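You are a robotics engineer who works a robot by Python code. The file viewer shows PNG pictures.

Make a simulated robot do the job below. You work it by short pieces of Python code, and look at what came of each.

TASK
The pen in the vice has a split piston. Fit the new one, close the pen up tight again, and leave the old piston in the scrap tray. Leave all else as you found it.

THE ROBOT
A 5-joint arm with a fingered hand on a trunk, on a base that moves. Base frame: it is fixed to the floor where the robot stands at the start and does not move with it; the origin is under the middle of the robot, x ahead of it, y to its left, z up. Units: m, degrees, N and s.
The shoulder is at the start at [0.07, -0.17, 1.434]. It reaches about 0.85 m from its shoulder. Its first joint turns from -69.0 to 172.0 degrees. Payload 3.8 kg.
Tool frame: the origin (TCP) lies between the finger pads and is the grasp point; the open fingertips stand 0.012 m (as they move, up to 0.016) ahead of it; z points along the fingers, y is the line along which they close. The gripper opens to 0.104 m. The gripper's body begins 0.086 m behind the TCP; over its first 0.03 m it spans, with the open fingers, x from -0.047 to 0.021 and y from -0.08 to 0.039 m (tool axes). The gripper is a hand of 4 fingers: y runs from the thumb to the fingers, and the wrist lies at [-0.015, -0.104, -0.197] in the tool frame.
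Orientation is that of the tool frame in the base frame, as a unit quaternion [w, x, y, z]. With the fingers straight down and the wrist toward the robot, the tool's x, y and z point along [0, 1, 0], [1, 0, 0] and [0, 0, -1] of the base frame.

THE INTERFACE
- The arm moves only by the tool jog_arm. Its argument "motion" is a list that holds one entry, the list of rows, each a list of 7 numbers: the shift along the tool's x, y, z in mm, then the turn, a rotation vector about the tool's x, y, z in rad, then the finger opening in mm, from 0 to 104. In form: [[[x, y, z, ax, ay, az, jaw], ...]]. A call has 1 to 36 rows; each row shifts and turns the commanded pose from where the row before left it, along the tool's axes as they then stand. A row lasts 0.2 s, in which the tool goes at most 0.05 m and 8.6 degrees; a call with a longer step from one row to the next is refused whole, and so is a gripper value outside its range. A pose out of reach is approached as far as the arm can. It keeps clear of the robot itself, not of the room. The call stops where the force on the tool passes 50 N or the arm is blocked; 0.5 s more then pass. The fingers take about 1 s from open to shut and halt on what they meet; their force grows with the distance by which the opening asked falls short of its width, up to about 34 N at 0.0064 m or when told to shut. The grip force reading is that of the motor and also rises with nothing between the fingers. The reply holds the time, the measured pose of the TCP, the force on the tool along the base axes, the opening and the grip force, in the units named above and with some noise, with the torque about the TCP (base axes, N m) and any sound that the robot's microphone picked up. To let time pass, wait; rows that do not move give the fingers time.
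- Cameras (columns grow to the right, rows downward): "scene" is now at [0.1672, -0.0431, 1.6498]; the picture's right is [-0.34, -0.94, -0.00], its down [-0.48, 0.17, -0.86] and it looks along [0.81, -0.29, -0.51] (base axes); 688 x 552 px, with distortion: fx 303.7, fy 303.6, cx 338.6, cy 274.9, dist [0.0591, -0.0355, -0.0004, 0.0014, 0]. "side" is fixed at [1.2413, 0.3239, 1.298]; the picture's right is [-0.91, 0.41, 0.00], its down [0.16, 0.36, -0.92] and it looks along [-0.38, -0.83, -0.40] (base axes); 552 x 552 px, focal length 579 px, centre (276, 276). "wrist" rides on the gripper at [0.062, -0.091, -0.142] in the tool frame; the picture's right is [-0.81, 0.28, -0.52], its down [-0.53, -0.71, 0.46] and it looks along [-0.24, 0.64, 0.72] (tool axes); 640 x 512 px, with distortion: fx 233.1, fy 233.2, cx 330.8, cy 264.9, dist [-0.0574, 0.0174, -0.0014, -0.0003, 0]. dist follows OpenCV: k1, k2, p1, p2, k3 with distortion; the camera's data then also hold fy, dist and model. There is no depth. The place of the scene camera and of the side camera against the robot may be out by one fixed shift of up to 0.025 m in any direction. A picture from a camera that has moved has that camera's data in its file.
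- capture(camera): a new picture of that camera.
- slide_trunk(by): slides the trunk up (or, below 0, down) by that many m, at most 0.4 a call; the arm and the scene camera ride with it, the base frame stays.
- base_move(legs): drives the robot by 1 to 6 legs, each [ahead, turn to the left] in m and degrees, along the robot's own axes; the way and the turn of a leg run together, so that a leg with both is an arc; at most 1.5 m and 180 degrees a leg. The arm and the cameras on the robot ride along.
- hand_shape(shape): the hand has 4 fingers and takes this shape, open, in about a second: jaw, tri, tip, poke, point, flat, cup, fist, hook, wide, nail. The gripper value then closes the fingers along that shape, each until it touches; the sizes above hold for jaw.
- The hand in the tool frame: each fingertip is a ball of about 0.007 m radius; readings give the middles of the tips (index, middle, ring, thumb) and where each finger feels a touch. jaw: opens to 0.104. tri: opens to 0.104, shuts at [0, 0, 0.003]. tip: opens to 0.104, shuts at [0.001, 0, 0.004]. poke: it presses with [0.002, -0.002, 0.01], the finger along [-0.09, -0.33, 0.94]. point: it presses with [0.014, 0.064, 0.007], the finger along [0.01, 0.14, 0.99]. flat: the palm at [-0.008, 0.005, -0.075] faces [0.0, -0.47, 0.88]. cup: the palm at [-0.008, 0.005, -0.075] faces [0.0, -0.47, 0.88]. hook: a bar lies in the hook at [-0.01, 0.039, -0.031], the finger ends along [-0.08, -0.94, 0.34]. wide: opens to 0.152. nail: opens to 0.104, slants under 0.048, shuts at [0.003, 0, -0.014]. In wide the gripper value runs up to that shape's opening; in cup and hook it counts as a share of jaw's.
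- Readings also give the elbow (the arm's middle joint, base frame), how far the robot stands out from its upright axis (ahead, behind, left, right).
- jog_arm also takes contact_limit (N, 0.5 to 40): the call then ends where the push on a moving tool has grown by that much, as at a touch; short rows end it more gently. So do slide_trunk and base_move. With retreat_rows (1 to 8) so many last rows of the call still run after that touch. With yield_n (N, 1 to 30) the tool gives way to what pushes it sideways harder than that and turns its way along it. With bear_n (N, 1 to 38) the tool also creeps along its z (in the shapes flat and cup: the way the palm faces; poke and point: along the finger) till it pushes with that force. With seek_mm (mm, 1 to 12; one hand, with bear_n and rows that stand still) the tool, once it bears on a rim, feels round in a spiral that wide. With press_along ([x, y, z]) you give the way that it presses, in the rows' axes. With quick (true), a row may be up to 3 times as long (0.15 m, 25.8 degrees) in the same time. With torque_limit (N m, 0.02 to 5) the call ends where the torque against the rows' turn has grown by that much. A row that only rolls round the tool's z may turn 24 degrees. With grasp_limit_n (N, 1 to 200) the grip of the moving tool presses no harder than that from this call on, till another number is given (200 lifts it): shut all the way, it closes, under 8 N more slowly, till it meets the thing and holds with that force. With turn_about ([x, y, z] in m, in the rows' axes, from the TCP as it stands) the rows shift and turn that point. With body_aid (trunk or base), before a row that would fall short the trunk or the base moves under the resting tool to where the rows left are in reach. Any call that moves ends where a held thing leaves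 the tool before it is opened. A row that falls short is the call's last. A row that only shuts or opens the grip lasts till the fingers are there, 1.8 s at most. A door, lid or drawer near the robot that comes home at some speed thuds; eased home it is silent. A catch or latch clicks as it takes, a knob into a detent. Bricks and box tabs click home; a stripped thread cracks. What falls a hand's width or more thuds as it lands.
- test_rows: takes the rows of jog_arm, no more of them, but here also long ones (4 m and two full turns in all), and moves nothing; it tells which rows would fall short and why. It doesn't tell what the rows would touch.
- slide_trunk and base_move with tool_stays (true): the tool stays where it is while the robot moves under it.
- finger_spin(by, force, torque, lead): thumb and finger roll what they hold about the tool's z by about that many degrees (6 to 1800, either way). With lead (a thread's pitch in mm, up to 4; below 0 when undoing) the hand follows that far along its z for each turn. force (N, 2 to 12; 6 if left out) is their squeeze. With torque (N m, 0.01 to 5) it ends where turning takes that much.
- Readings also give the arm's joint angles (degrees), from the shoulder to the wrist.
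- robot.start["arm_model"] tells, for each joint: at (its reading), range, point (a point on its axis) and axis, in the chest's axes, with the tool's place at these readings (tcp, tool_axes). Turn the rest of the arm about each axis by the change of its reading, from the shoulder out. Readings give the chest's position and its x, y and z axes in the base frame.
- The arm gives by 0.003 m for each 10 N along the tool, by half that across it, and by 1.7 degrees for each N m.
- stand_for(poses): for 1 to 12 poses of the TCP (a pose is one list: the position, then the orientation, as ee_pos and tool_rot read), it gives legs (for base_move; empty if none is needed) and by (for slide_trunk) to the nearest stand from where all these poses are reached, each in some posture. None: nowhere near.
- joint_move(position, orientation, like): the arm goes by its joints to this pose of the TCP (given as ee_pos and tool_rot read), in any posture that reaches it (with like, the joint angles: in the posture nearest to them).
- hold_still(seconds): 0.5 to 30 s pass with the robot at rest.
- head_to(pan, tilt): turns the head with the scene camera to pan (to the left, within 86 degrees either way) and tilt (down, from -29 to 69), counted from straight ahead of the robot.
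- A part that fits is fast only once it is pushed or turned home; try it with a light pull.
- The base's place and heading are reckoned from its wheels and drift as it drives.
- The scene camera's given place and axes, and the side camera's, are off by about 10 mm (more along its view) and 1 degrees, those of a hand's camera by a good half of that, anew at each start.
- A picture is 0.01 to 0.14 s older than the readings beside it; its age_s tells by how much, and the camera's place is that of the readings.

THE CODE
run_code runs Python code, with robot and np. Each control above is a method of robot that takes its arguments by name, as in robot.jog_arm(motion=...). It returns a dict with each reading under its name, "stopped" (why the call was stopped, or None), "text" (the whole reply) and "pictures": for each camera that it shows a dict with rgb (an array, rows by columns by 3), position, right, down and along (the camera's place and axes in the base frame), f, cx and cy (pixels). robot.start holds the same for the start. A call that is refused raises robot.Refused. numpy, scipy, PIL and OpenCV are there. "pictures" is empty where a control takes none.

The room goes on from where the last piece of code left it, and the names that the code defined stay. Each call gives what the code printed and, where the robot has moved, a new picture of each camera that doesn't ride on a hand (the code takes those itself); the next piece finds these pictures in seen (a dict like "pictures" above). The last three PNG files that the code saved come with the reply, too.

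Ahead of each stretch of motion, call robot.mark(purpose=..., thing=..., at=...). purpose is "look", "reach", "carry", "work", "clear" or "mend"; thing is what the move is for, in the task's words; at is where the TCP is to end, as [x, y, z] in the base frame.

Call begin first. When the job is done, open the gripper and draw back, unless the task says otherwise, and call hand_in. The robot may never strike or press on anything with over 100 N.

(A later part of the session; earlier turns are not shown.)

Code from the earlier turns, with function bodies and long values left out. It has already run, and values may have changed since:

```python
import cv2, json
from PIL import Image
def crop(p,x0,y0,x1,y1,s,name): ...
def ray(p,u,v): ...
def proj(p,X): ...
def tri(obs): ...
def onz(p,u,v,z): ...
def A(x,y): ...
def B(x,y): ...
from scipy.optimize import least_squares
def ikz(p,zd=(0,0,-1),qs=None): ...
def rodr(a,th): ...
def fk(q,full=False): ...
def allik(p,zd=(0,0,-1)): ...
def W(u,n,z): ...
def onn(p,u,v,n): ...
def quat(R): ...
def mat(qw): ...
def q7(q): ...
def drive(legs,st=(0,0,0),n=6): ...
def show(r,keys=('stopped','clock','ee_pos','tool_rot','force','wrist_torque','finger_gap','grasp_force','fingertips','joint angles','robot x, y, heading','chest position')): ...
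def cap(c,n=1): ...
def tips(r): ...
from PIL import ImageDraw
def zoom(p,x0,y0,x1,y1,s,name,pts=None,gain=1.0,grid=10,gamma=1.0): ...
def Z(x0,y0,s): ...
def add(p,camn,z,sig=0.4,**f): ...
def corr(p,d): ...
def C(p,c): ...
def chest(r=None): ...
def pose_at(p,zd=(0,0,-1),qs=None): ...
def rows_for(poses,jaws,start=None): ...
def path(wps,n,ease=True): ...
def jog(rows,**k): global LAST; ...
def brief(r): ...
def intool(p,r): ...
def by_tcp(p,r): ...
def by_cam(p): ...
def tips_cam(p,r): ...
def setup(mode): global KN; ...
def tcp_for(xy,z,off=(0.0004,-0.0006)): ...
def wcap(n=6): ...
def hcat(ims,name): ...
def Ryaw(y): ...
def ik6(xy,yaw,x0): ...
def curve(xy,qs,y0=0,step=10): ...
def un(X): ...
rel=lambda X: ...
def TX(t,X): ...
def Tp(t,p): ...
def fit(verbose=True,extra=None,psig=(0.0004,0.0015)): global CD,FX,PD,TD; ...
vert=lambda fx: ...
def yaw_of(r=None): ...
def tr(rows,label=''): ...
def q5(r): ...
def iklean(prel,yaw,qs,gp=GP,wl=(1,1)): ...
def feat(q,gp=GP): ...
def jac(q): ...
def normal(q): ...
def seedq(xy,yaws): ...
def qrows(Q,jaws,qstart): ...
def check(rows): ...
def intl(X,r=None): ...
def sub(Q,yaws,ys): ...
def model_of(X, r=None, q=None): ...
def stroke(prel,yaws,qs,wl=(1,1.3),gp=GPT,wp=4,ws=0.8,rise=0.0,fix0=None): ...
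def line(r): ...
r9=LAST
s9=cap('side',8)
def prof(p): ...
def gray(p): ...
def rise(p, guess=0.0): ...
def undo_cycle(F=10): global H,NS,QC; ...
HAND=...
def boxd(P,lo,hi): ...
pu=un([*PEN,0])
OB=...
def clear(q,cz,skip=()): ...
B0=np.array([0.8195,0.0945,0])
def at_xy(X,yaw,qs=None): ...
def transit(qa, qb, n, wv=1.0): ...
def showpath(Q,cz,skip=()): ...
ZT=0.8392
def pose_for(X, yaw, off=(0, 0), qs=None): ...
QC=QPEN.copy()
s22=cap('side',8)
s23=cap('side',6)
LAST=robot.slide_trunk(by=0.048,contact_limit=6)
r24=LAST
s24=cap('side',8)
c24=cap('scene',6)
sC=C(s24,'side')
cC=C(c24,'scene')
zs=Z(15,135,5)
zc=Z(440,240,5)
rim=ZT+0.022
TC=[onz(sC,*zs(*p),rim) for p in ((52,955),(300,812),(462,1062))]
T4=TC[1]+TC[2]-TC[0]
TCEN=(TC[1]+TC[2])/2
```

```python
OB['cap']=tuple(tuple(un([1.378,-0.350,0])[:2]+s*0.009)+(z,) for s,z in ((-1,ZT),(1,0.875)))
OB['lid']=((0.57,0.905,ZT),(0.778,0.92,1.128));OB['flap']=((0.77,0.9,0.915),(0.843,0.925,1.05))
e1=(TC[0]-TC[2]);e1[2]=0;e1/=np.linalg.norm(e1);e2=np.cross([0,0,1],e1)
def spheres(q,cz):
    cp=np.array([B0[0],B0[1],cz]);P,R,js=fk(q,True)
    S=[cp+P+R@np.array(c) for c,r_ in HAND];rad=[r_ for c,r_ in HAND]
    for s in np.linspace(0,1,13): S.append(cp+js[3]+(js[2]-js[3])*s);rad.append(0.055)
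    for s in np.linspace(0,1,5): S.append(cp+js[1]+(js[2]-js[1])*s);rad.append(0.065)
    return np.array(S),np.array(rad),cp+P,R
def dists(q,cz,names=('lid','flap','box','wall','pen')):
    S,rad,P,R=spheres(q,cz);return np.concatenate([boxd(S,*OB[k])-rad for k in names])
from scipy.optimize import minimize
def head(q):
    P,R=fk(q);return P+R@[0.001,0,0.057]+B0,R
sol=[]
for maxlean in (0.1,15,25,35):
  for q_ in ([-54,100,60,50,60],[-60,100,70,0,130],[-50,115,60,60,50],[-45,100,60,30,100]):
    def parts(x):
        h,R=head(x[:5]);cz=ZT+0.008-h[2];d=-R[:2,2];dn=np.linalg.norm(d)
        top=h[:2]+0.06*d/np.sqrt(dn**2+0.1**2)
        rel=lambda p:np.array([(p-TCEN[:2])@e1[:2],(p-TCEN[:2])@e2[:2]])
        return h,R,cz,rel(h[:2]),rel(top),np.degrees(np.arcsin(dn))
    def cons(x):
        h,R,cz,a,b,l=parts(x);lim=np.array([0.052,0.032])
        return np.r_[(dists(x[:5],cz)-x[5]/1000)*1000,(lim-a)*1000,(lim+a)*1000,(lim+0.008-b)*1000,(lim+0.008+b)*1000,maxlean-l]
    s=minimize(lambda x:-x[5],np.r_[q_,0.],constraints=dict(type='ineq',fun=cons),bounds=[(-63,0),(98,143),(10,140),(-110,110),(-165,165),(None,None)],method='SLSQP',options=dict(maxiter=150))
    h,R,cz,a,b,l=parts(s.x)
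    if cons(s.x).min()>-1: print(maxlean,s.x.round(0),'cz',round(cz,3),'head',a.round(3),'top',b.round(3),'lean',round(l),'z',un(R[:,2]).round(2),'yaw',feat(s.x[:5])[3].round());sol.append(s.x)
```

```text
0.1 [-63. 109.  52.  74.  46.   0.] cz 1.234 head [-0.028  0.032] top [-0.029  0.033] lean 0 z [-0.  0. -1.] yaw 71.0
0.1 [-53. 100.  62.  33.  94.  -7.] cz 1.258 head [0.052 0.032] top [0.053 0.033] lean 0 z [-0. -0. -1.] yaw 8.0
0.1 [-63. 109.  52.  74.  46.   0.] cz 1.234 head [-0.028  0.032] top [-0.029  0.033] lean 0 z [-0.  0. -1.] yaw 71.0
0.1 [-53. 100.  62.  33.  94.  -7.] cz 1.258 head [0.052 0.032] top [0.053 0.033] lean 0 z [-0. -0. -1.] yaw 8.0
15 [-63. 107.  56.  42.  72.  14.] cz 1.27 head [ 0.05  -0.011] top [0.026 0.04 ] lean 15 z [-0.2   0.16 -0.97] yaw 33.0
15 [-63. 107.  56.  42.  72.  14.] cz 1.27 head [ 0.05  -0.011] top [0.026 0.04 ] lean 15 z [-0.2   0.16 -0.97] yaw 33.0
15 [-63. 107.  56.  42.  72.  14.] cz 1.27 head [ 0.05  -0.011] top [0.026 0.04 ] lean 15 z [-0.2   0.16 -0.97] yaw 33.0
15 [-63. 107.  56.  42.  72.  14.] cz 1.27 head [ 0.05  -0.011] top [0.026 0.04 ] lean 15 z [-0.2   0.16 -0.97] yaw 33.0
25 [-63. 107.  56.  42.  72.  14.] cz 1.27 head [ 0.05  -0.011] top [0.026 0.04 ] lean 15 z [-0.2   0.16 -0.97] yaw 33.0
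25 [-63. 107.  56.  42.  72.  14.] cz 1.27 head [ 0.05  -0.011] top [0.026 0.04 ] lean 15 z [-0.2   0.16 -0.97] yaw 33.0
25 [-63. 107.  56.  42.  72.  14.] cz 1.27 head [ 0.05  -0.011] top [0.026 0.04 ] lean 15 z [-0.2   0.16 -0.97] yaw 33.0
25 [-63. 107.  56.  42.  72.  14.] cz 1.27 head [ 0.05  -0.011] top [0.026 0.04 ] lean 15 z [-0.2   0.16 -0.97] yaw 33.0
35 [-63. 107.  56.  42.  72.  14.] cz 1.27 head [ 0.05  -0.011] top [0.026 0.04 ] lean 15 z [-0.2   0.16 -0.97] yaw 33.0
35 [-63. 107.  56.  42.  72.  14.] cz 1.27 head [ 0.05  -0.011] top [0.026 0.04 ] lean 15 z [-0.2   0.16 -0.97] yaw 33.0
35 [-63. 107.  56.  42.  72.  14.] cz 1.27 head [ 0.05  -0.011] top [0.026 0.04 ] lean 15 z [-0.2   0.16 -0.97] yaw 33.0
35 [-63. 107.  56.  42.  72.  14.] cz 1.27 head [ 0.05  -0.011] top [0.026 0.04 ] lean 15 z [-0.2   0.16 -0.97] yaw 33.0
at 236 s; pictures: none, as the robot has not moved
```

```python
x=sol[-1];h,R=head(x[:5]);cz=ZT+0.008-h[2]
S,rad,P,R=spheres(x[:5],cz)
for k in ('lid','flap'):
    d=boxd(S,*OB[k])-rad;print(k,[(int(i),round(float(d[i]),3),un(S[i]).round(3).tolist()) for i in np.argsort(d)[:5]])
def overlay(p,c,q,cz,name):
    pc=C(p,c);S,rad,P,R=spheres(q,cz);I=Image.fromarray(cv2.resize(p['rgb'],None,fx=2,fy=2));d=ImageDraw.Draw(I)
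    for X,r_ in zip(S,rad):
        z=(X-pc['position'])@pc['along']
        if z<0.1: continue
        u,v=proj(pc,X)[0]*2+1;rr=2*r_*pc['f']/z;d.ellipse([u-rr,v-rr,u+rr,v+rr],outline=(255,0,255))
    I.save(name)
overlay(s9,'side',q5(r9),r9['chest position'][2],'a.png')
overlay(c24,'scene',q5(r24),r24['chest position'][2],'b.png')
```

```text
lid [(19, 0.014, [0.709, 0.952, 1.189]), (18, 0.014, [0.713, 0.97, 1.175]), (20, 0.021, [0.705, 0.933, 1.203]), (17, 0.021, [0.717, 0.989, 1.16]), (0, 0.031, [0.722, 0.977, 1.051])]
flap [(0, 0.045, [0.722, 0.977, 1.051]), (1, 0.071, [0.732, 1.001, 1.061]), (16, 0.081, [0.721, 1.008, 1.146]), (15, 0.083, [0.725, 1.026, 1.132]), (17, 0.083, [0.717, 0.989, 1.16])]
at 236 s; pictures: a.png, b.png
```

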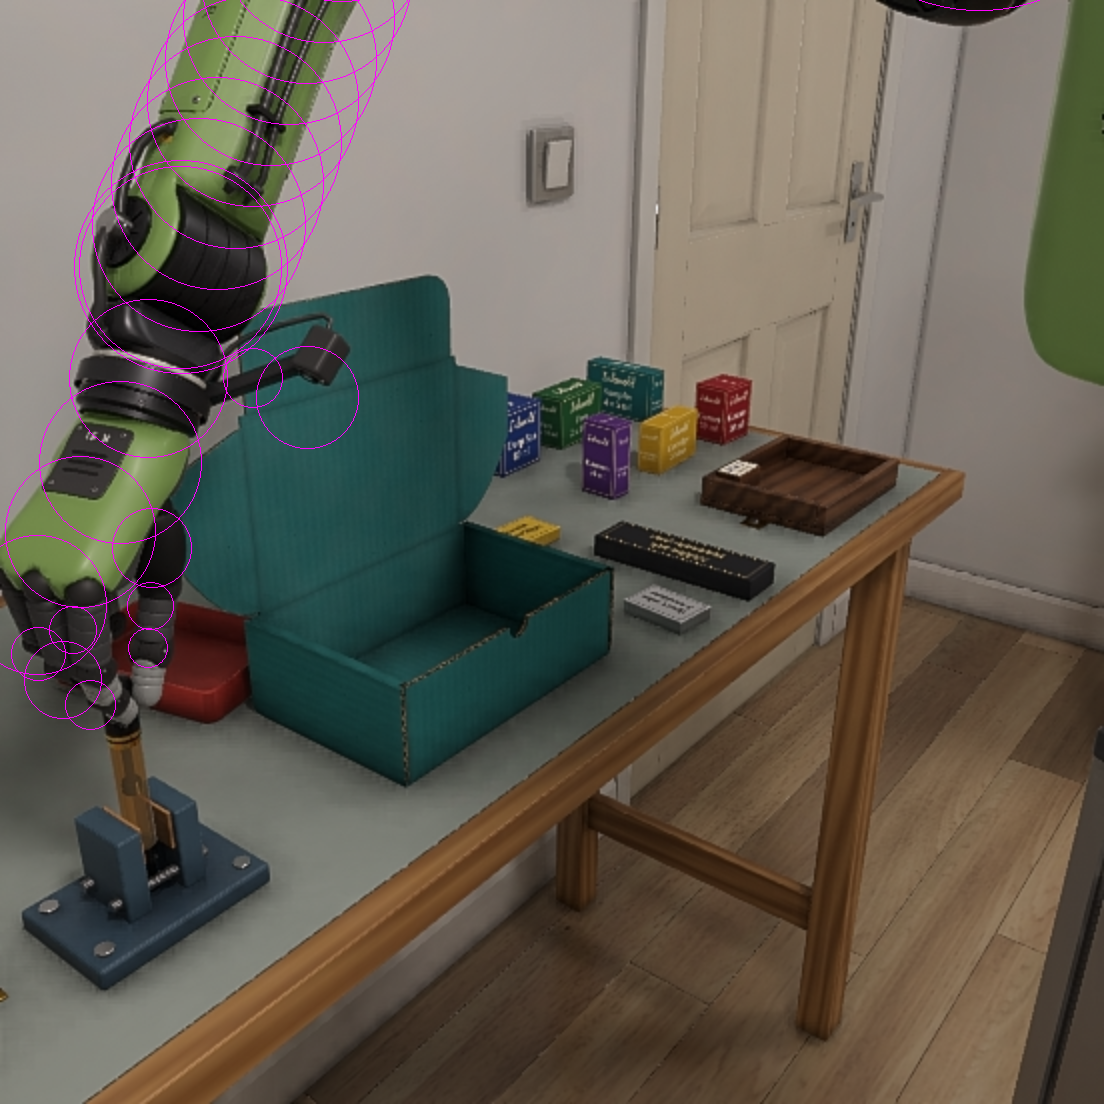

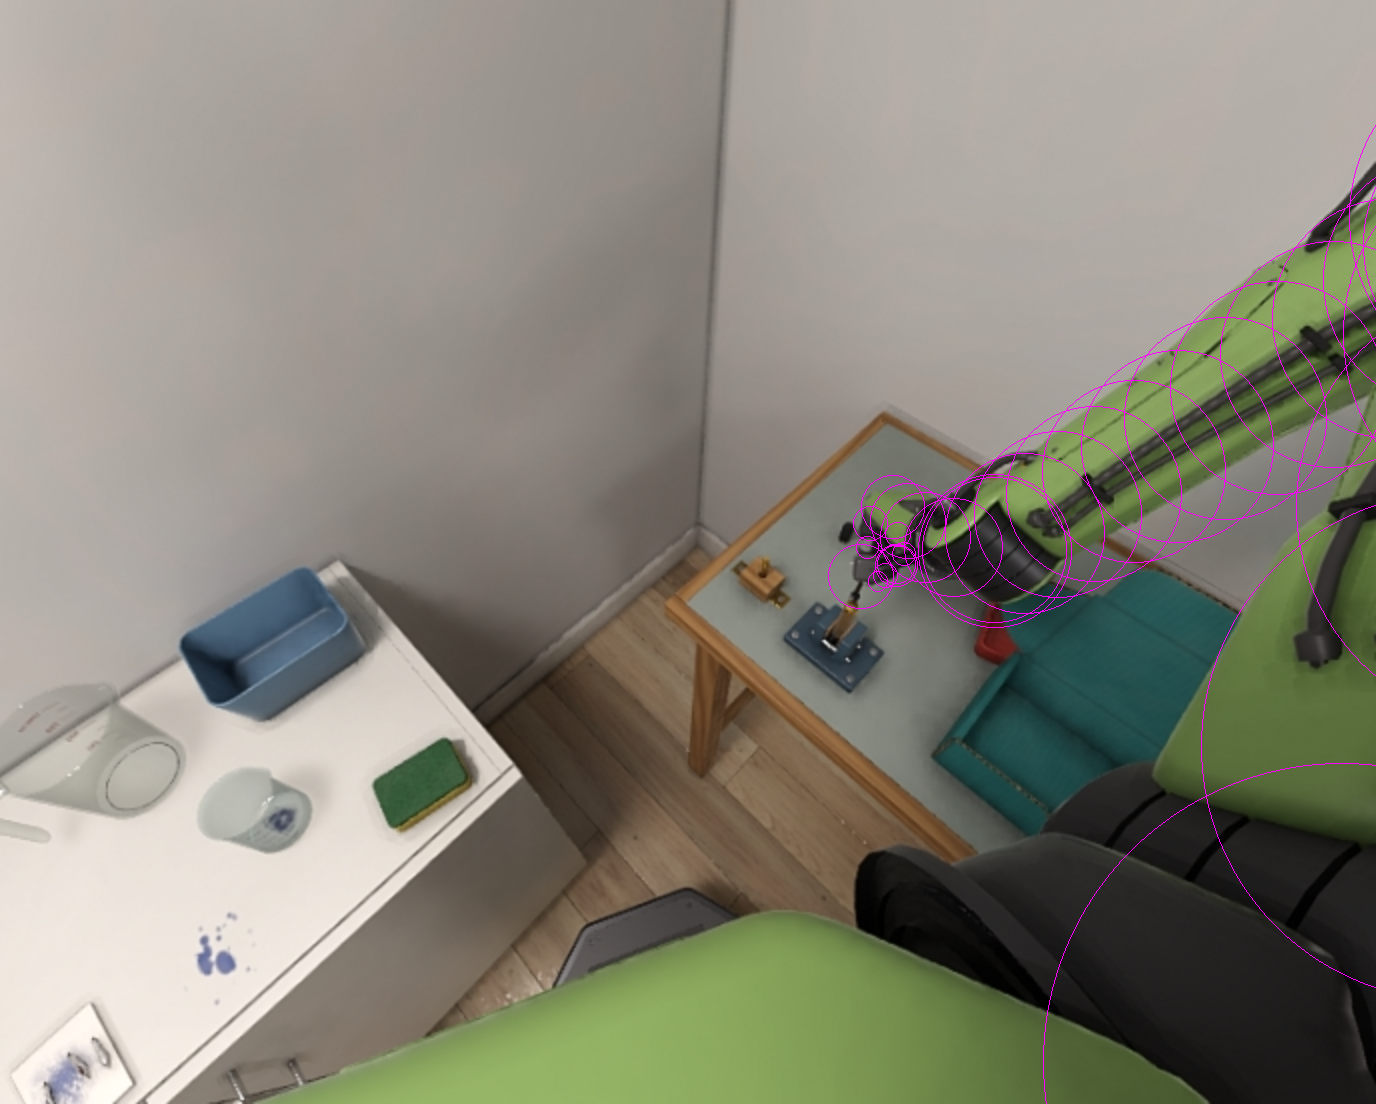

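```python
HAND[0]=((0.066,-0.101,-0.154),0.023)
def spheres(q,cz):
    cp=np.array([B0[0],B0[1],cz]);P,R,js=fk(q,True)
    S=[cp+P+R@np.array(c) for c,r_ in HAND];rad=[r_ for c,r_ in HAND]
    for s in np.linspace(0,1,13): S.append(cp+js[3]+(js[2]-js[3])*s);rad.append(0.046+0.015*s)
    for s in np.linspace(0,1,5): S.append(cp+js[1]+(js[2]-js[1])*s);rad.append(0.065)
    return np.array(S),np.array(rad),cp+P,R
def clear(q,cz,skip=(),held=0):
    S,rad,P,R=spheres(q,cz)
    if held:
        S=np.r_[S,[P+R@[0,0,z] for z in np.linspace(0,held-0.005,5)]];rad=np.r_[rad,[0.005]*5]
    d={k:(boxd(S,*v)-rad) for k,v in OB.items() if k not in skip};k=min(d,key=lambda k:d[k].min())
    return k,round(float(d[k].min()),3),int(d[k].argmin())
def parts(x):
    h,R=head(x[:5]);cz=ZT+0.012-h[2];d=-R[:2,2];dn=np.linalg.norm(d)
    top=h[:2]+0.06*d/np.sqrt(dn**2+0.05**2)
    rel=lambda p:np.array([(p-TCEN[:2])@e1[:2],(p-TCEN[:2])@e2[:2]])
    return h,R,cz,rel(h[:2]),rel(top),np.degrees(np.arcsin(dn))
def cons(x):
    h,R,cz,a,b,l=parts(x);lim=np.array([0.048,0.028])
    return np.r_[(dists(x[:5],cz)-x[5]/1000)*1000,(lim-a)*1000,(lim+a)*1000,(lim-b)*1000,(lim+b)*1000,30-l,l-16]
s=minimize(lambda x:-x[5],sol[-1],constraints=dict(type='ineq',fun=cons),bounds=[(-63.5,0),(100,143),(10,140),(-110,110),(-165,165),(None,None)],method='SLSQP',options=dict(maxiter=200))
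h,R,czT,a,b,l=parts(s.x);QT=s.x[:5];print(s.x.round(1),czT,a,b,l,un(R[:,2]),feat(QT,np.zeros(3)))
OB['pen']=((pu[0]-.009,pu[1]-.009,ZT),(pu[0]+.009,pu[1]+.009,0.96))
qv,zv=pose_for(W(0.93,0.95,0),0,qs=np.array([-53,112,95,0,110.]));print(qv,zv)
from scipy.interpolate import CubicSpline
def via(qs,n):
    qs=np.array(qs);P=np.array([fk(q)[0] for q in qs]);d=np.r_[0,np.cumsum(np.linalg.norm(np.diff(P,axis=0),axis=1))];d/=d[-1]
    t=np.arange(1,n+1)/n;t=0.45*t+0.55*t*t*(3-2*t)
    return CubicSpline(d,qs,bc_type='natural')(t)
cz=LAST['chest position'][2]
Q=via([QC,qv,QT],16)
for q in Q:
    F=feat(q,np.zeros(3));X=F[:3]/1000+[B0[0],B0[1],cz];print(q.round(0),un(X).round(3),F[3:].round(1),clear(q,cz,held=0.06),clear(q,cz,('pen','jaws'),held=0.06))
for c_ in np.linspace(cz,czT,6): print(round(c_,3),clear(QT,c_,held=0.06))
rows=qrows(Q,[0]*16,QC);check(rows)
```

```text
[-63.5 105.8  55.7  43.3  65.6  20. ] 1.2789868601510488 [ 0.048  -0.0219] [0.0164 0.028 ] 15.99999999998455 [-0.1903  0.1994 -0.9613] [ 363.7507 -651.4072 -372.8353   38.1686   -9.147   -12.8743]
[-52.9964 107.8921  93.3226  -3.3125 107.899 ] -0.38283886119658256
[-60. 123. 124. -46. 136.] [0.959 0.812 1.034] [-16.1   0.2  -0.1] ('pen', 0.015, 36) ('flap', 0.11, 12)
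[-59. 121. 121. -41. 133.] [0.961 0.828 1.034] [-14.8   0.4  -0.1] ('pen', 0.023, 36) ('flap', 0.103, 12)
[-58. 119. 117. -35. 130.] [0.962 0.848 1.034] [-13.2   0.7  -0.1] ('pen', 0.04, 36) ('flap', 0.096, 12)
[-56. 116. 112. -29. 126.] [0.961 0.87  1.034] [-11.1   1.   -0. ] ('pen', 0.061, 36) ('flap', 0.091, 12)
[-55. 113. 107. -22. 121.] [0.957 0.894 1.036] [-8.5  1.1  0.1] ('pen', 0.084, 36) ('flap', 0.085, 7)
[-54. 111. 101. -14. 116.] [0.949 0.918 1.037] [-5.4  1.   0.2] ('flap', 0.075, 8) ('flap', 0.075, 8)
[-53. 109.  96.  -7. 110.] [0.937 0.941 1.037] [-1.8  0.4  0.2] ('flap', 0.063, 8) ('flap', 0.063, 8)
[-53. 107.  90.   1. 105.] [0.921 0.962 1.037] [ 2.5 -0.7 -0.3] ('flap', 0.052, 8) ('flap', 0.052, 8)
[-54. 106.  85.   8.  99.] [0.901 0.98  1.036] [ 7.3 -2.2 -1.3] ('flap', 0.049, 8) ('flap', 0.049, 8)
[-55. 105.  79.  15.  93.] [0.88  0.997 1.035] [12.3 -4.  -2.8] ('lid', 0.046, 0) ('lid', 0.046, 0)
[-56. 105.  74.  21.  87.] [0.857 1.011 1.035] [17.5 -5.6 -4.7] ('lid', 0.039, 0) ('lid', 0.039, 0)
[-58. 105.  69.  27.  81.] [0.836 1.023 1.036] [22.6 -6.9 -6.7] ('lid', 0.041, 0) ('lid', 0.041, 0)
[-60. 105.  65.  32.  76.] [0.817 1.033 1.038] [27.4 -8.  -8.6] ('lid', 0.048, 0) ('lid', 0.048, 0)
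[-61. 105.  61.  37.  72.] [0.801 1.041 1.041] [ 31.7  -8.6 -10.4] ('lid', 0.057, 0) ('lid', 0.057, 0)
[-62. 106.  58.  40.  68.] [0.788 1.047 1.044] [ 35.4  -9.  -11.8] ('lid', 0.066, 0) ('lid', 0.066, 0)
[-64. 106.  56.  43.  66.] [0.778 1.051 1.047] [ 38.2  -9.1 -12.9] ('lid', 0.073, 0) ('lid', 0.073, 0)
1.42 ('lid', 0.073, 0)
1.392 ('lid', 0.051, 0)
1.364 ('lid', 0.035, 0)
1.335 ('lid', 0.031, 0)
1.307 ('lid', 0.031, 0)
1.279 ('lid', 0.02, 18)
every row is in reach
at 236 s; pictures: scene, side
```

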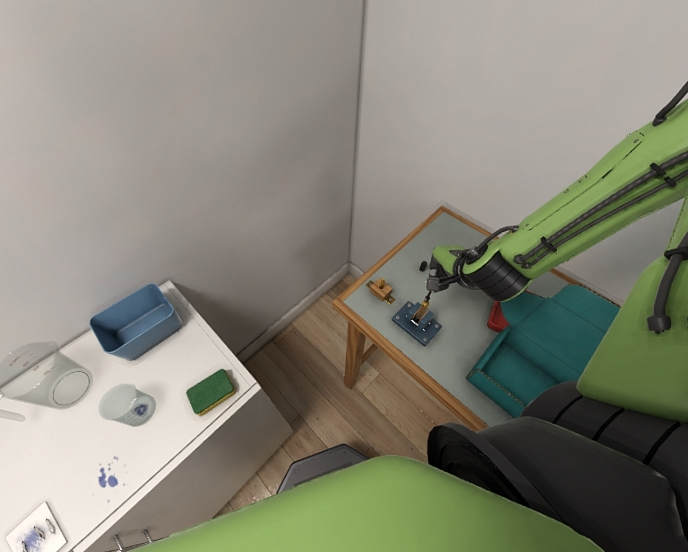

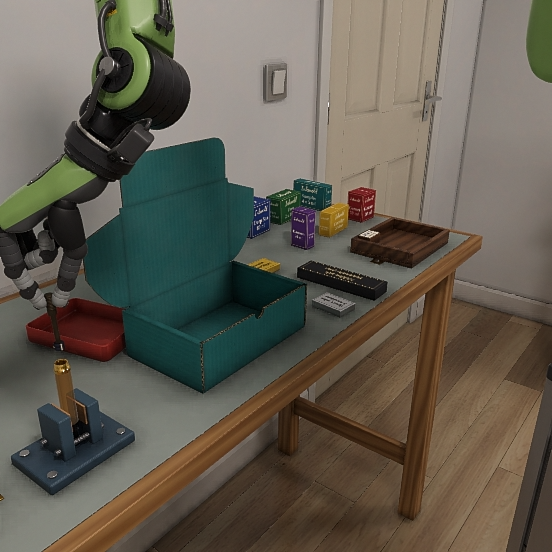

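```python
robot.mark(purpose='carry',thing='old piston to the scrap tray',at=[1.183,-0.557,0.905])
QPEN0=QC.copy()
r=jog(rows);line(r);print(r['joint angles'],QT)
assert not r['stopped'] and np.abs(q5(r)-QT).max()<2.5
QC=QT.copy();r25=r;w25=wcap(6);s25=cap('side',4)
hd=np.array(r['ee_pos'])+mat(r['tool_rot'])@[0.001,0,0.057];print(hd)
zoom(w25,0,0,640,512,2,'a.png',pts=proj(C(w25,'wrist'),np.r_[TC,[T4],[hd],[[*hd[:2],ZT]]]),gamma=0.8,grid=50)
```

```text
38.3 None [1.1822, -0.5564, 1.0485] [-0.8, -0.5, -0.3] [-0.04, -0.03, 0.0] 15.7 0.0049 [[0.0008, 0.0038, 0.0042], None, None, [0.0013, -0.0046, 0.0027]] {}
[-63.7, 105.9, 0.0, 56.2, 0.0, 42.5, 65.5] [-63.5    105.7828  55.7165  43.2703  65.5658]
[ 1.1774 -0.5711  0.9936]
at 240 s; pictures: scene, side, a.png
```

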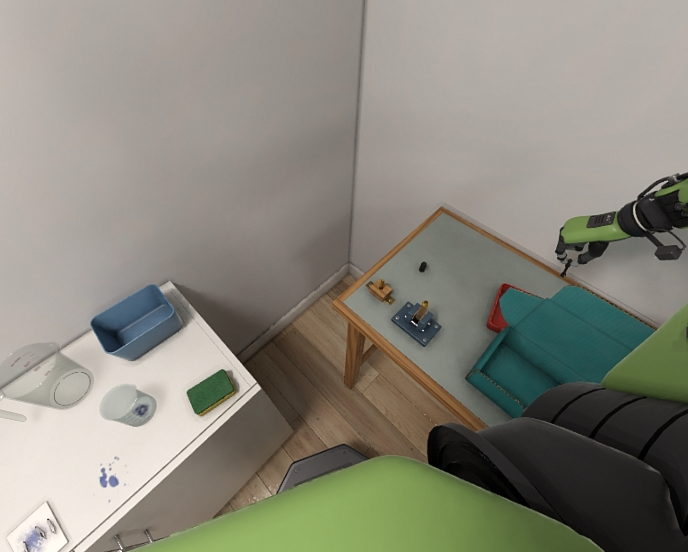

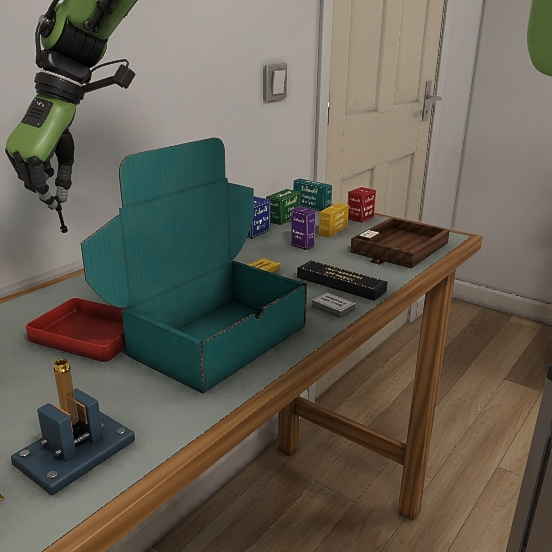

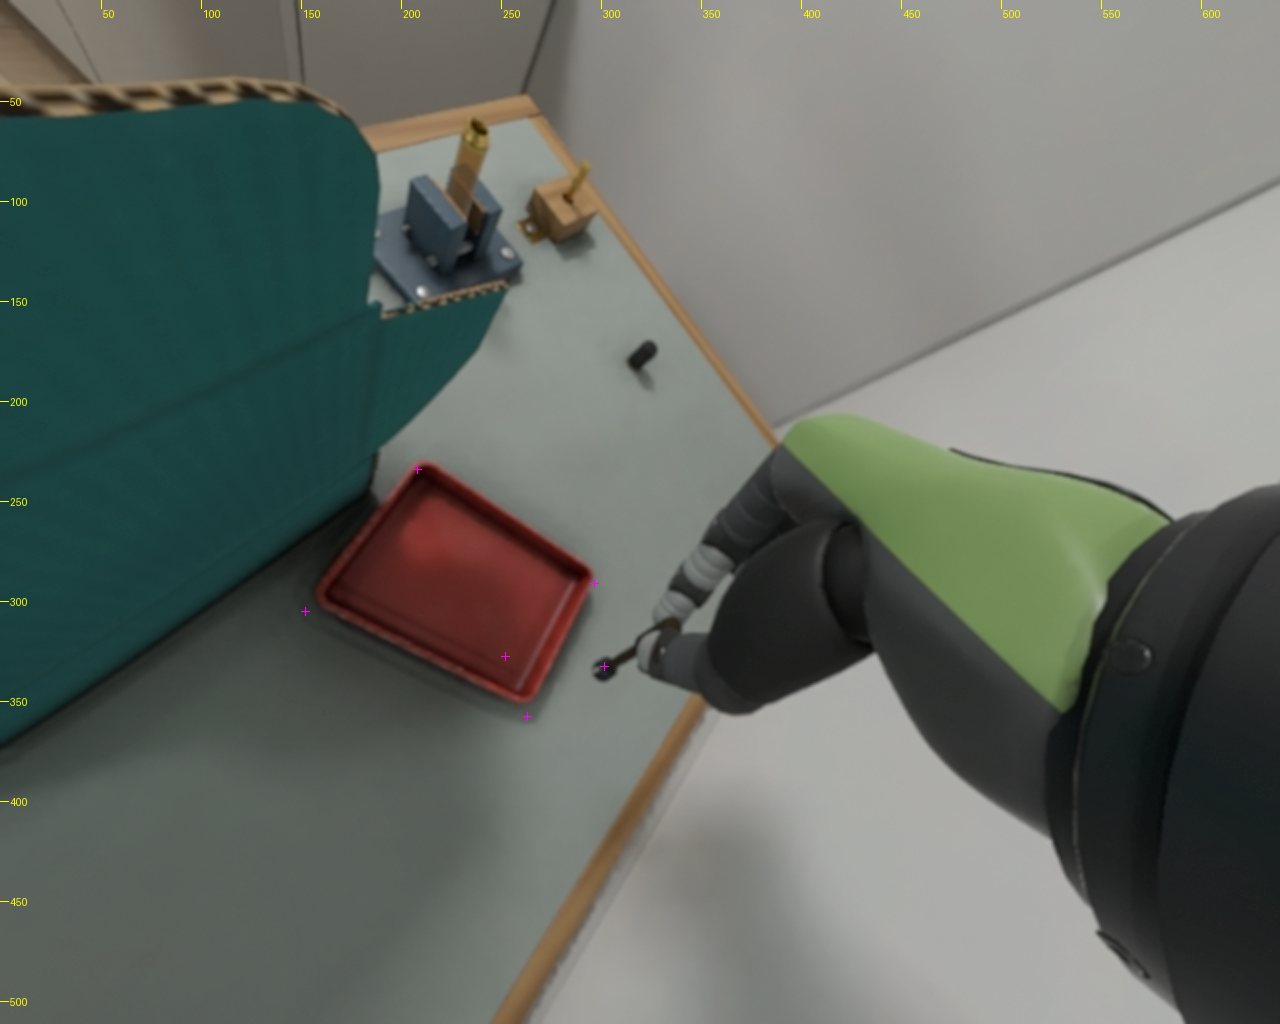

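```python
wC=C(w25,'wrist');z2=Z(0,0,2)
X,e=tri([(sC,*zs(523,368)),(wC,*z2(380,304))]);print('notch',un(X),e)
for uv in ((20,100),(150,93),(260,87)):
    print('lid top',un(onn(wC,*z2(*uv),un(X)[1])))
for uv in ((425,460),(597,575),(528,706),(313,598)): print('rim',un(onz(wC,*z2(*uv),ZT+0.024)))
if abs(un(X)[1]-0.912)<0.008:
    LAST=robot.slide_trunk(by=-0.115);line(LAST)
    if not LAST['stopped']:
        LAST=robot.slide_trunk(by=-0.029,contact_limit=2.5);line(LAST);print(LAST['chest position'])
    r26=LAST;w26=wcap(4);s26=cap('side',4)
    hd=np.array(LAST['ee_pos'])+mat(LAST['tool_rot'])@[0.001,0,0.057];print(hd)
    zoom(w26,160,180,420,440,4,'a.png',gamma=0.8,grid=50)
    zoom(s26,0,100,200,380,4,'b.png',gamma=0.8,grid=50)
```

```text
notch [0.7751 0.9115 1.0584] [0.0005, 0.0005]
lid top [0.7258 0.9115 1.1269]
lid top [0.7367 0.9115 1.127 ]
lid top [0.7492 0.9115 1.1264]
rim [0.8187 0.9228 0.8632]
rim [0.8529 1.0674 0.8632]
rim [0.7474 1.0907 0.8632]
rim [0.7134 0.9466 0.8632]
38.2 None [1.184, -0.5558, 0.9328] [-0.6, 0.1, -0.1] [0.01, 0.02, 0.0] 16.6 0.0048 [[0.0015, 0.0037, 0.0036], None, None, [-0.0001, -0.005, 0.0025]] {}
38.2 None [1.1821, -0.5555, 0.904] [-0.7, -1.4, 0.4] [0.0, 0.0, 0.01] 16.3 0.0048 [[0.0012, 0.004, 0.0045], None, None, [-0.0003, -0.0052, 0.0031]] {}
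[0.8187, 0.0957, 1.2789]
[ 1.1771 -0.5702  0.8491]
at 244 s; pictures: scene, side, a.png, b.png
```

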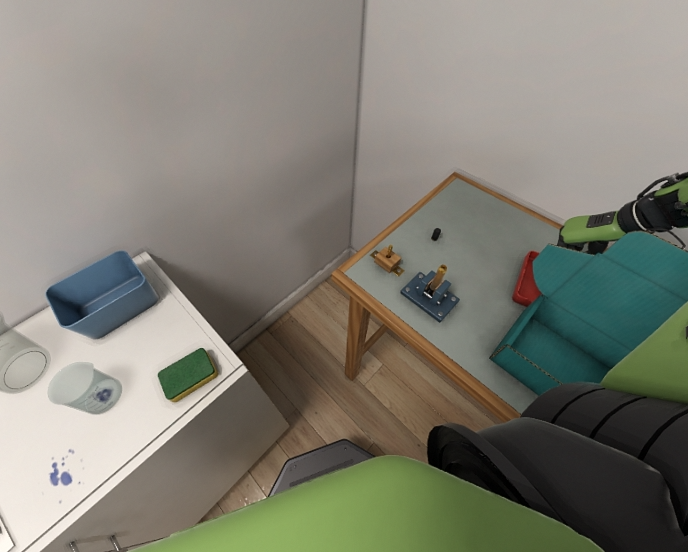

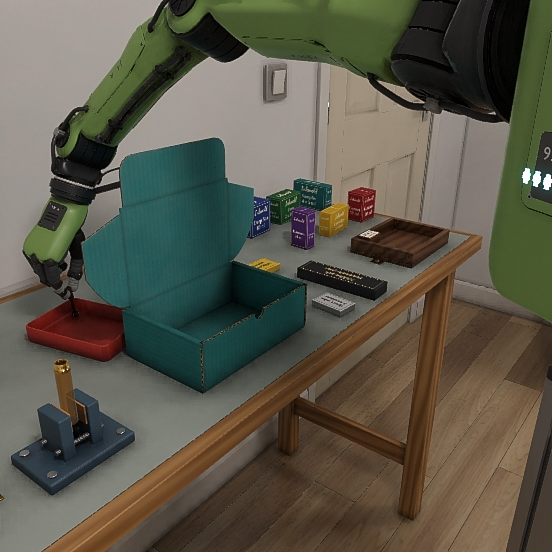

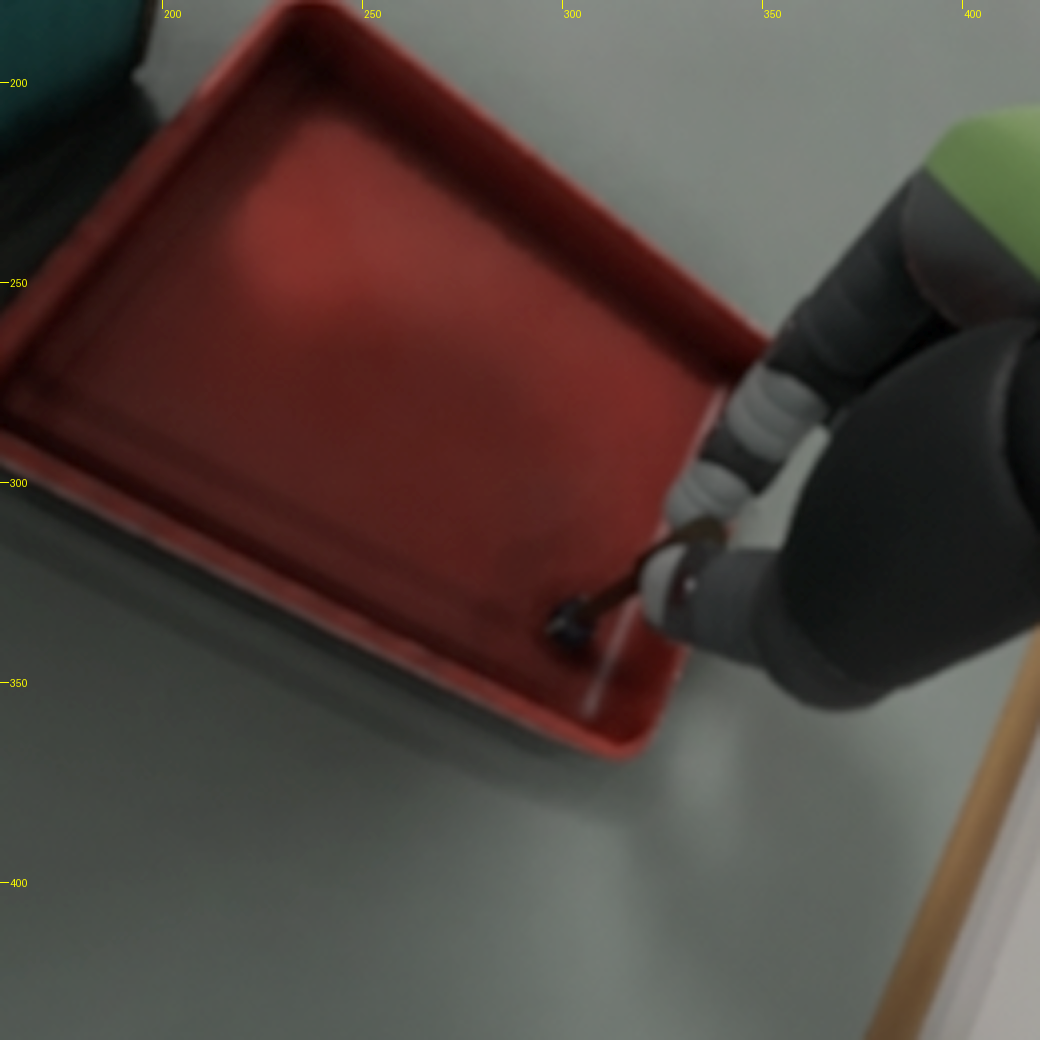

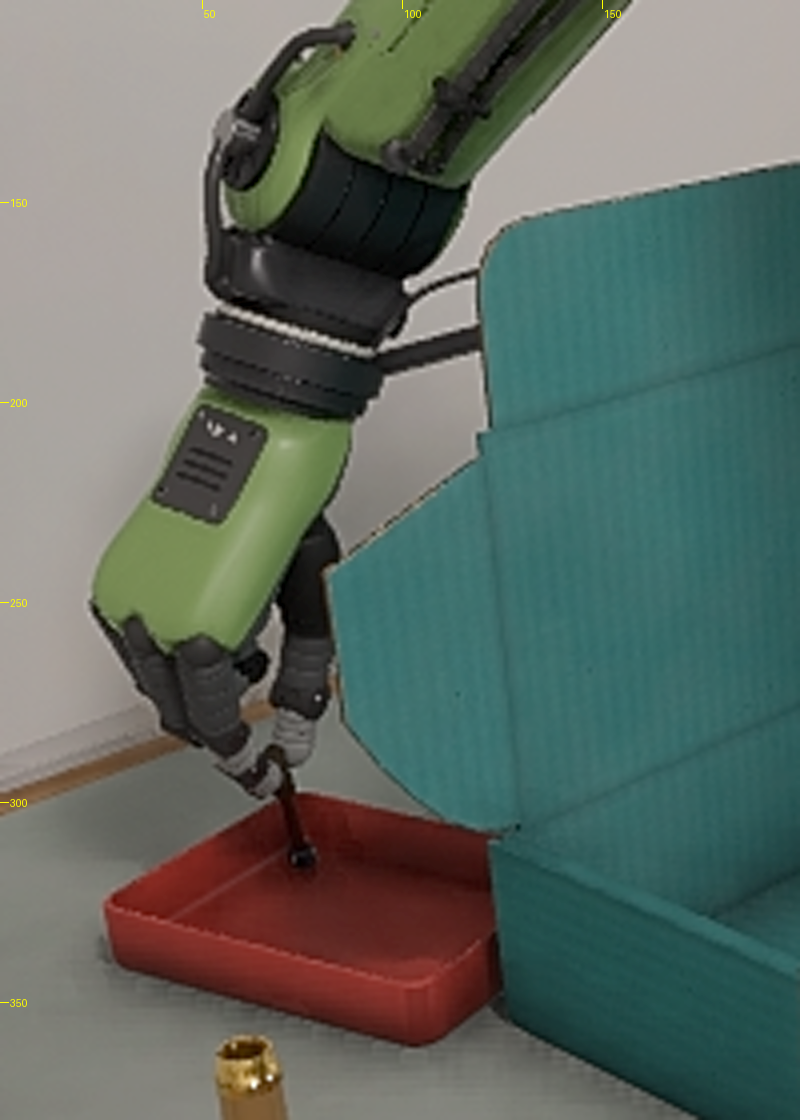

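```python
robot.mark(purpose='clear',thing='old piston',at=[1.182,-0.556,1.05])
r=jog([[0,0,0,0,0,0,46]]);line(r)
w27=wcap(4);s27=cap('side',4)
zoom(w27,160,180,420,440,4,'a.png',gamma=0.7,grid=50)
zoom(s27,10,250,140,370,8,'b.png',gamma=0.7,grid=50)
```

```text
38.2 None [1.1821, -0.5556, 0.904] [-0.2, -0.2, 0.8] [0.0, 0.05, -0.01] 0.0 0.0459 None {'mean force': [-0.1, -0.11, -0.09]}
at 245 s; pictures: scene, side, a.png, b.png
```

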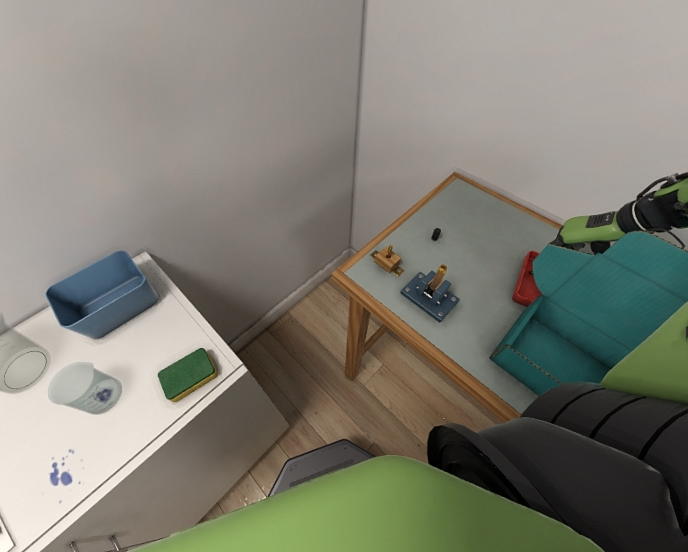

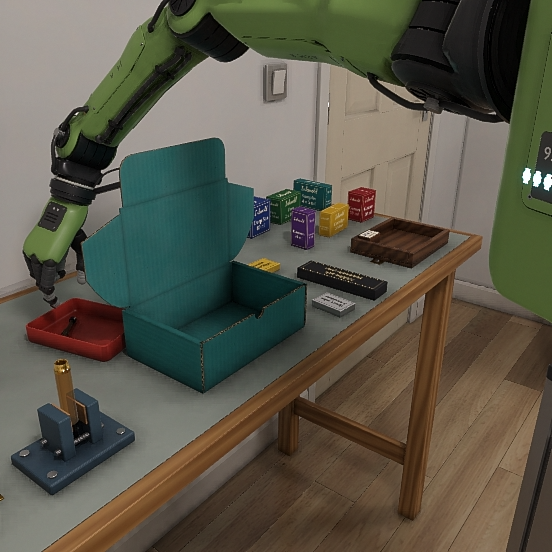

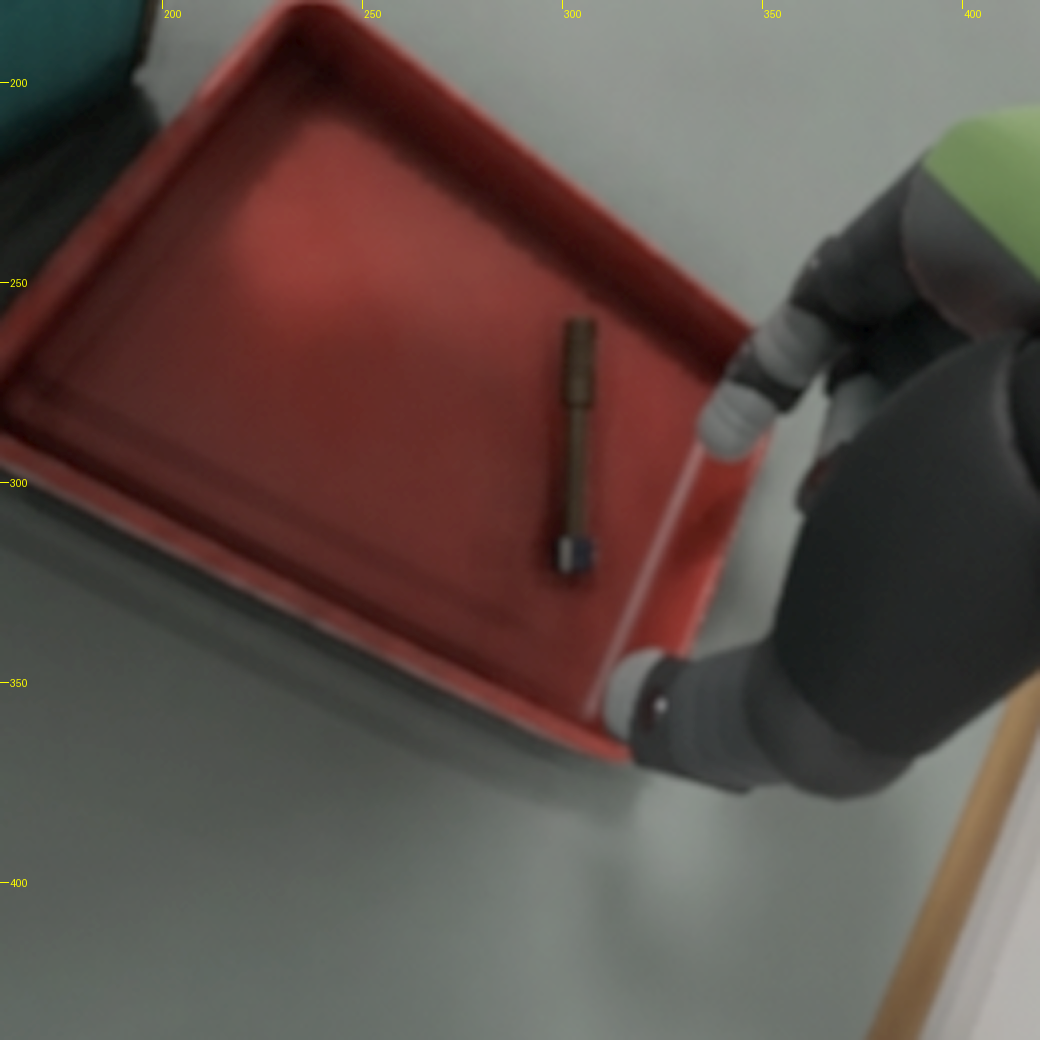

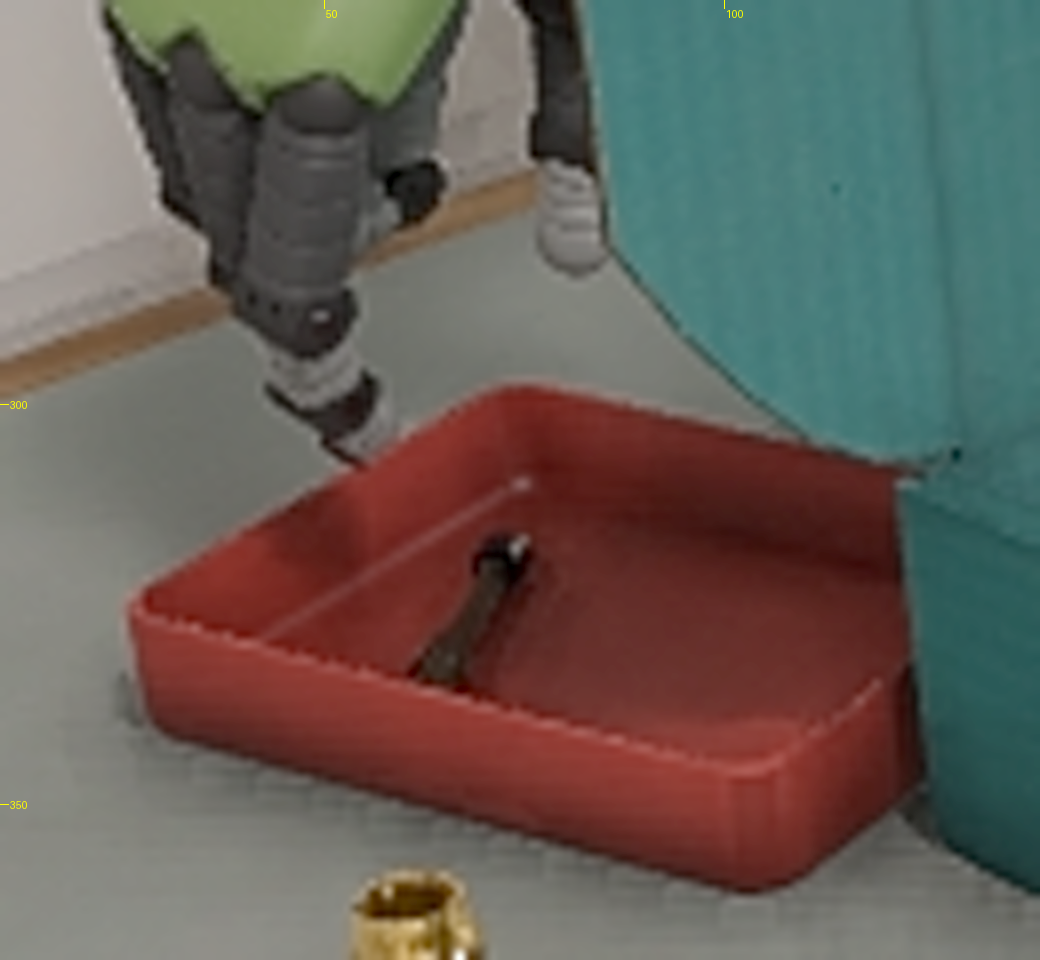

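```python
NP=np.array([1.3416,-0.1974])
for yaw in (6,10,14,18,25):
    q,z=pose_for(NP,yaw,(0.001,-0.0008),np.array([-45,140,105,-10,130.]));print(yaw,q.round(1),round(z,3),round(0.9015-z,3),clear(q,0.9015-z,('newp','block')),normal(q).round(2))
QB,zb=pose_for(NP,14,(0.001,-0.0008),np.array([-45,140,105,-10,130.]))
cz=LAST['chest position'][2]
def plan(qa,qb,cz,n,want=0.04,held=0,init=None,names=('lid','flap','box','wall','pen','cap','newp','jaws')):
    def f(x):
        Qs=via([qa,x[:5],x[5:],qb],n);out=[]
        for q in Qs:
            d=dists(q,cz,names);out.append(np.sqrt((np.maximum(want-d,0)**2).sum())*1500)
            out+=[max(0,-63.8-q[0])*5,max(0,101-q[1])*3,max(0,q[1]-144)*3]
        A=np.r_[[qa],Qs];out+=list(np.diff(A,axis=0).ravel()*0.6)
        Pp=np.array([fk(q)[0] for q in A]);out+=list(np.diff(Pp,axis=0).ravel()*250)
        return np.array(out)
    x0=np.r_[qa+(qb-qa)/3,qa+(qb-qa)*2/3] if init is None else init
    s=least_squares(f,x0,max_nfev=40);return via([qa,s.x[:5],s.x[5:],qb],n)
Q=plan(QC,QB,cz,18)
for q in Q:
    F=feat(q,np.zeros(3));X=F[:3]/1000+[B0[0],B0[1],cz];print(q.round(0),un(X).round(3),F[3:].round(1),clear(q,cz))
rows=qrows(Q,np.linspace(46,25,18),QC);check(rows)
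```

```text
6 [-48.2 143.6 114.  -17.9 139. ] -0.286 1.188 ('pen', 0.064, 4) [-0.65 -0.4   1.   -3.53 -4.35 -5.1 ]
10 [-45.7 142.  113.6 -13.8 134.4] -0.273 1.175 ('pen', 0.064, 4) [-0.81 -0.5   1.   -3.12 -3.71 -4.71]
14 [-43.5 140.6 112.8  -9.6 130.1] -0.261 1.163 ('pen', 0.064, 4) [-0.97 -0.6   1.   -2.89 -3.33 -4.34]
18 [-41.5 139.5 111.9  -5.3 126.2] -0.25 1.151 ('pen', 0.064, 4) [-1.15 -0.68  1.   -2.79 -3.18 -4.01]
25 [-38.5 138.2 109.9   2.6 120. ] -0.23 1.131 ('pen', 0.066, 4) [-1.5  -0.83  1.   -2.93 -3.41 -3.57]
[-64. 109.  54.  45.  69.] [0.795 1.056 0.921] [ 38.2  -8.3 -13.2] ('lid', 0.033, 19)
[-64. 112.  52.  48.  73.] [0.817 1.061 0.939] [ 38.1  -7.1 -13.6] ('lid', 0.045, 0)
[-64. 116.  50.  51.  78.] [0.844 1.063 0.96 ] [ 37.9  -5.8 -14.2] ('lid', 0.05, 0)
[-64. 120.  49.  53.  83.] [0.873 1.062 0.98 ] [ 37.2  -4.4 -14.6] ('lid', 0.058, 0)
[-63. 123.  49.  54.  88.] [0.899 1.056 0.996] [ 35.7  -2.9 -14.6] ('lid', 0.074, 0)
[-62. 124.  50.  54.  93.] [0.919 1.047 1.004] [ 33.1  -1.3 -13.8] ('lid', 0.086, 0)
[-60. 123.  55.  50.  98.] [0.928 1.034 0.999] [ 28.9   0.6 -11.6] ('lid', 0.082, 0)
[-56. 119.  63.  42. 101.] [0.931 1.013 0.981] [23.4  3.2 -7.9] ('lid', 0.065, 0)
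[-53. 117.  72.  35. 105.] [0.945 0.988 0.97 ] [19.   5.6 -4.8] ('lid', 0.057, 17)
[-50. 117.  79.  27. 108.] [0.967 0.963 0.968] [16.   7.2 -2.7] ('lid', 0.052, 16)
[-49. 118.  85.  21. 112.] [0.991 0.938 0.972] [14.1  7.8 -1.4] ('lid', 0.06, 16)
[-47. 120.  91.  15. 115.] [1.015 0.915 0.979] [13.1  7.6 -0.7] ('lid', 0.079, 16)
[-46. 124.  96.   9. 118.] [1.036 0.893 0.988] [12.8  6.7 -0.3] ('pen', 0.097, 9)
[-45. 128. 101.   4. 121.] [1.053 0.872 0.997] [12.8  5.4 -0.1] ('pen', 0.096, 9)
[-45. 131. 105.  -0. 124.] [1.067 0.853 1.004] [13.   3.8 -0.1] ('pen', 0.1, 9)
[-44. 135. 108.  -4. 127.] [1.077 0.836 1.01 ] [13.4  2.3 -0.1] ('pen', 0.106, 9)
[-44. 138. 111.  -7. 129.] [1.084 0.822 1.015] [13.7  1.  -0. ] ('newp', 0.11, 13)
[-43. 141. 113. -10. 130.] [1.089 0.811 1.018] [14.  0. -0.] ('newp', 0.113, 13)
every row is in reach
at 245 s; pictures: scene, side
```

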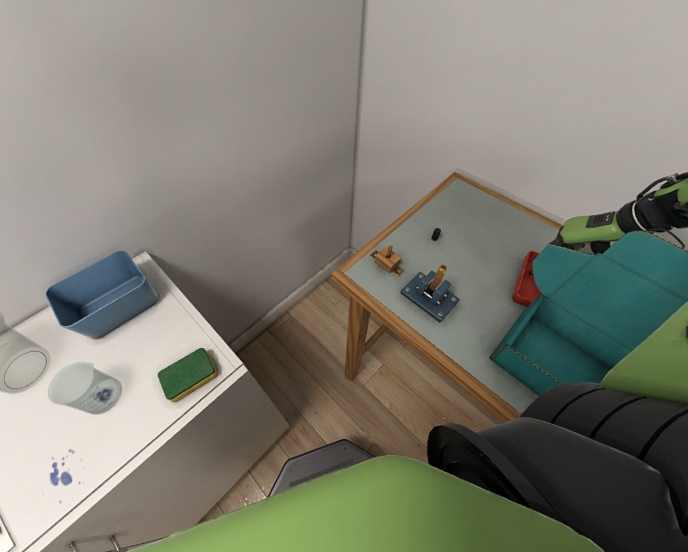

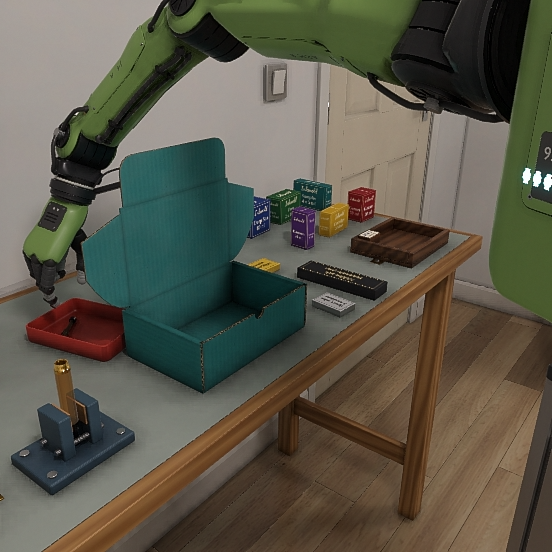

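```python
robot.mark(purpose='reach',thing='new piston',at=[1.3425,-0.198,0.9015])
rows=qrows(Q,np.linspace(46,26,18),QC)
r=jog(rows);line(r);print(r['joint angles'],QB)
assert not r['stopped'] and np.abs(q5(r)-QB).max()<2.5
QC=QB.copy();r28=r;w28=wcap(4)
LAST=robot.slide_trunk(by=float(0.924-r['ee_pos'][2]));line(LAST)
LAST=robot.hold_still(seconds=0.5);line(LAST);print(intl([*NP,0.898]),LAST['fingertips'],LAST['chest position'],mat(LAST['tool_rot'])[:,2])
r29=LAST;w29=wcap(8)
zoom(w29,250,260,370,390,9,'a.png',pts=proj(C(w29,'wrist'),np.r_[tips(LAST),[FX[k] for k in FX]]),gamma=0.8)
zoom(w28,200,280,340,420,7,'b.png',pts=proj(C(w28,'wrist'),np.r_[[FX[k] for k in FX]]),gamma=0.8)
```

```text
14.1 None [1.3425, -0.1992, 1.0153] [-0.6, -0.4, 0.3] [0.01, 0.0, -0.01] 0.1 0.0255 None {}
[-43.5, 140.7, 0.0, 112.6, 0.0, -9.0, 130.3] [-43.4869 140.5974 112.8477  -9.5667 130.1039]
14.1 None [1.3434, -0.1975, 0.9243] [0.0, -0.6, 0.8] [-0.01, 0.02, -0.03] 0.0 0.0255 None {}
14.1 None [1.3426, -0.1964, 0.9239] [-0.6, 0.9, -1.1] [-0.02, 0.01, 0.0] 0.0 0.0255 None {'mean force': [0.13, -0.14, -0.01]}
[-0.8178 -1.0765 25.9033] [[-0.0009, 0.02, 0.004], [-0.0086, -0.0039, -0.0464], [-0.0246, -0.007, -0.0553], [-0.0007, -0.0208, 0.0032]] [0.8195, 0.0946, 1.1853] [-0.006   0.0021 -1.    ]
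at 252 s; pictures: scene, side, a.png, b.png
```

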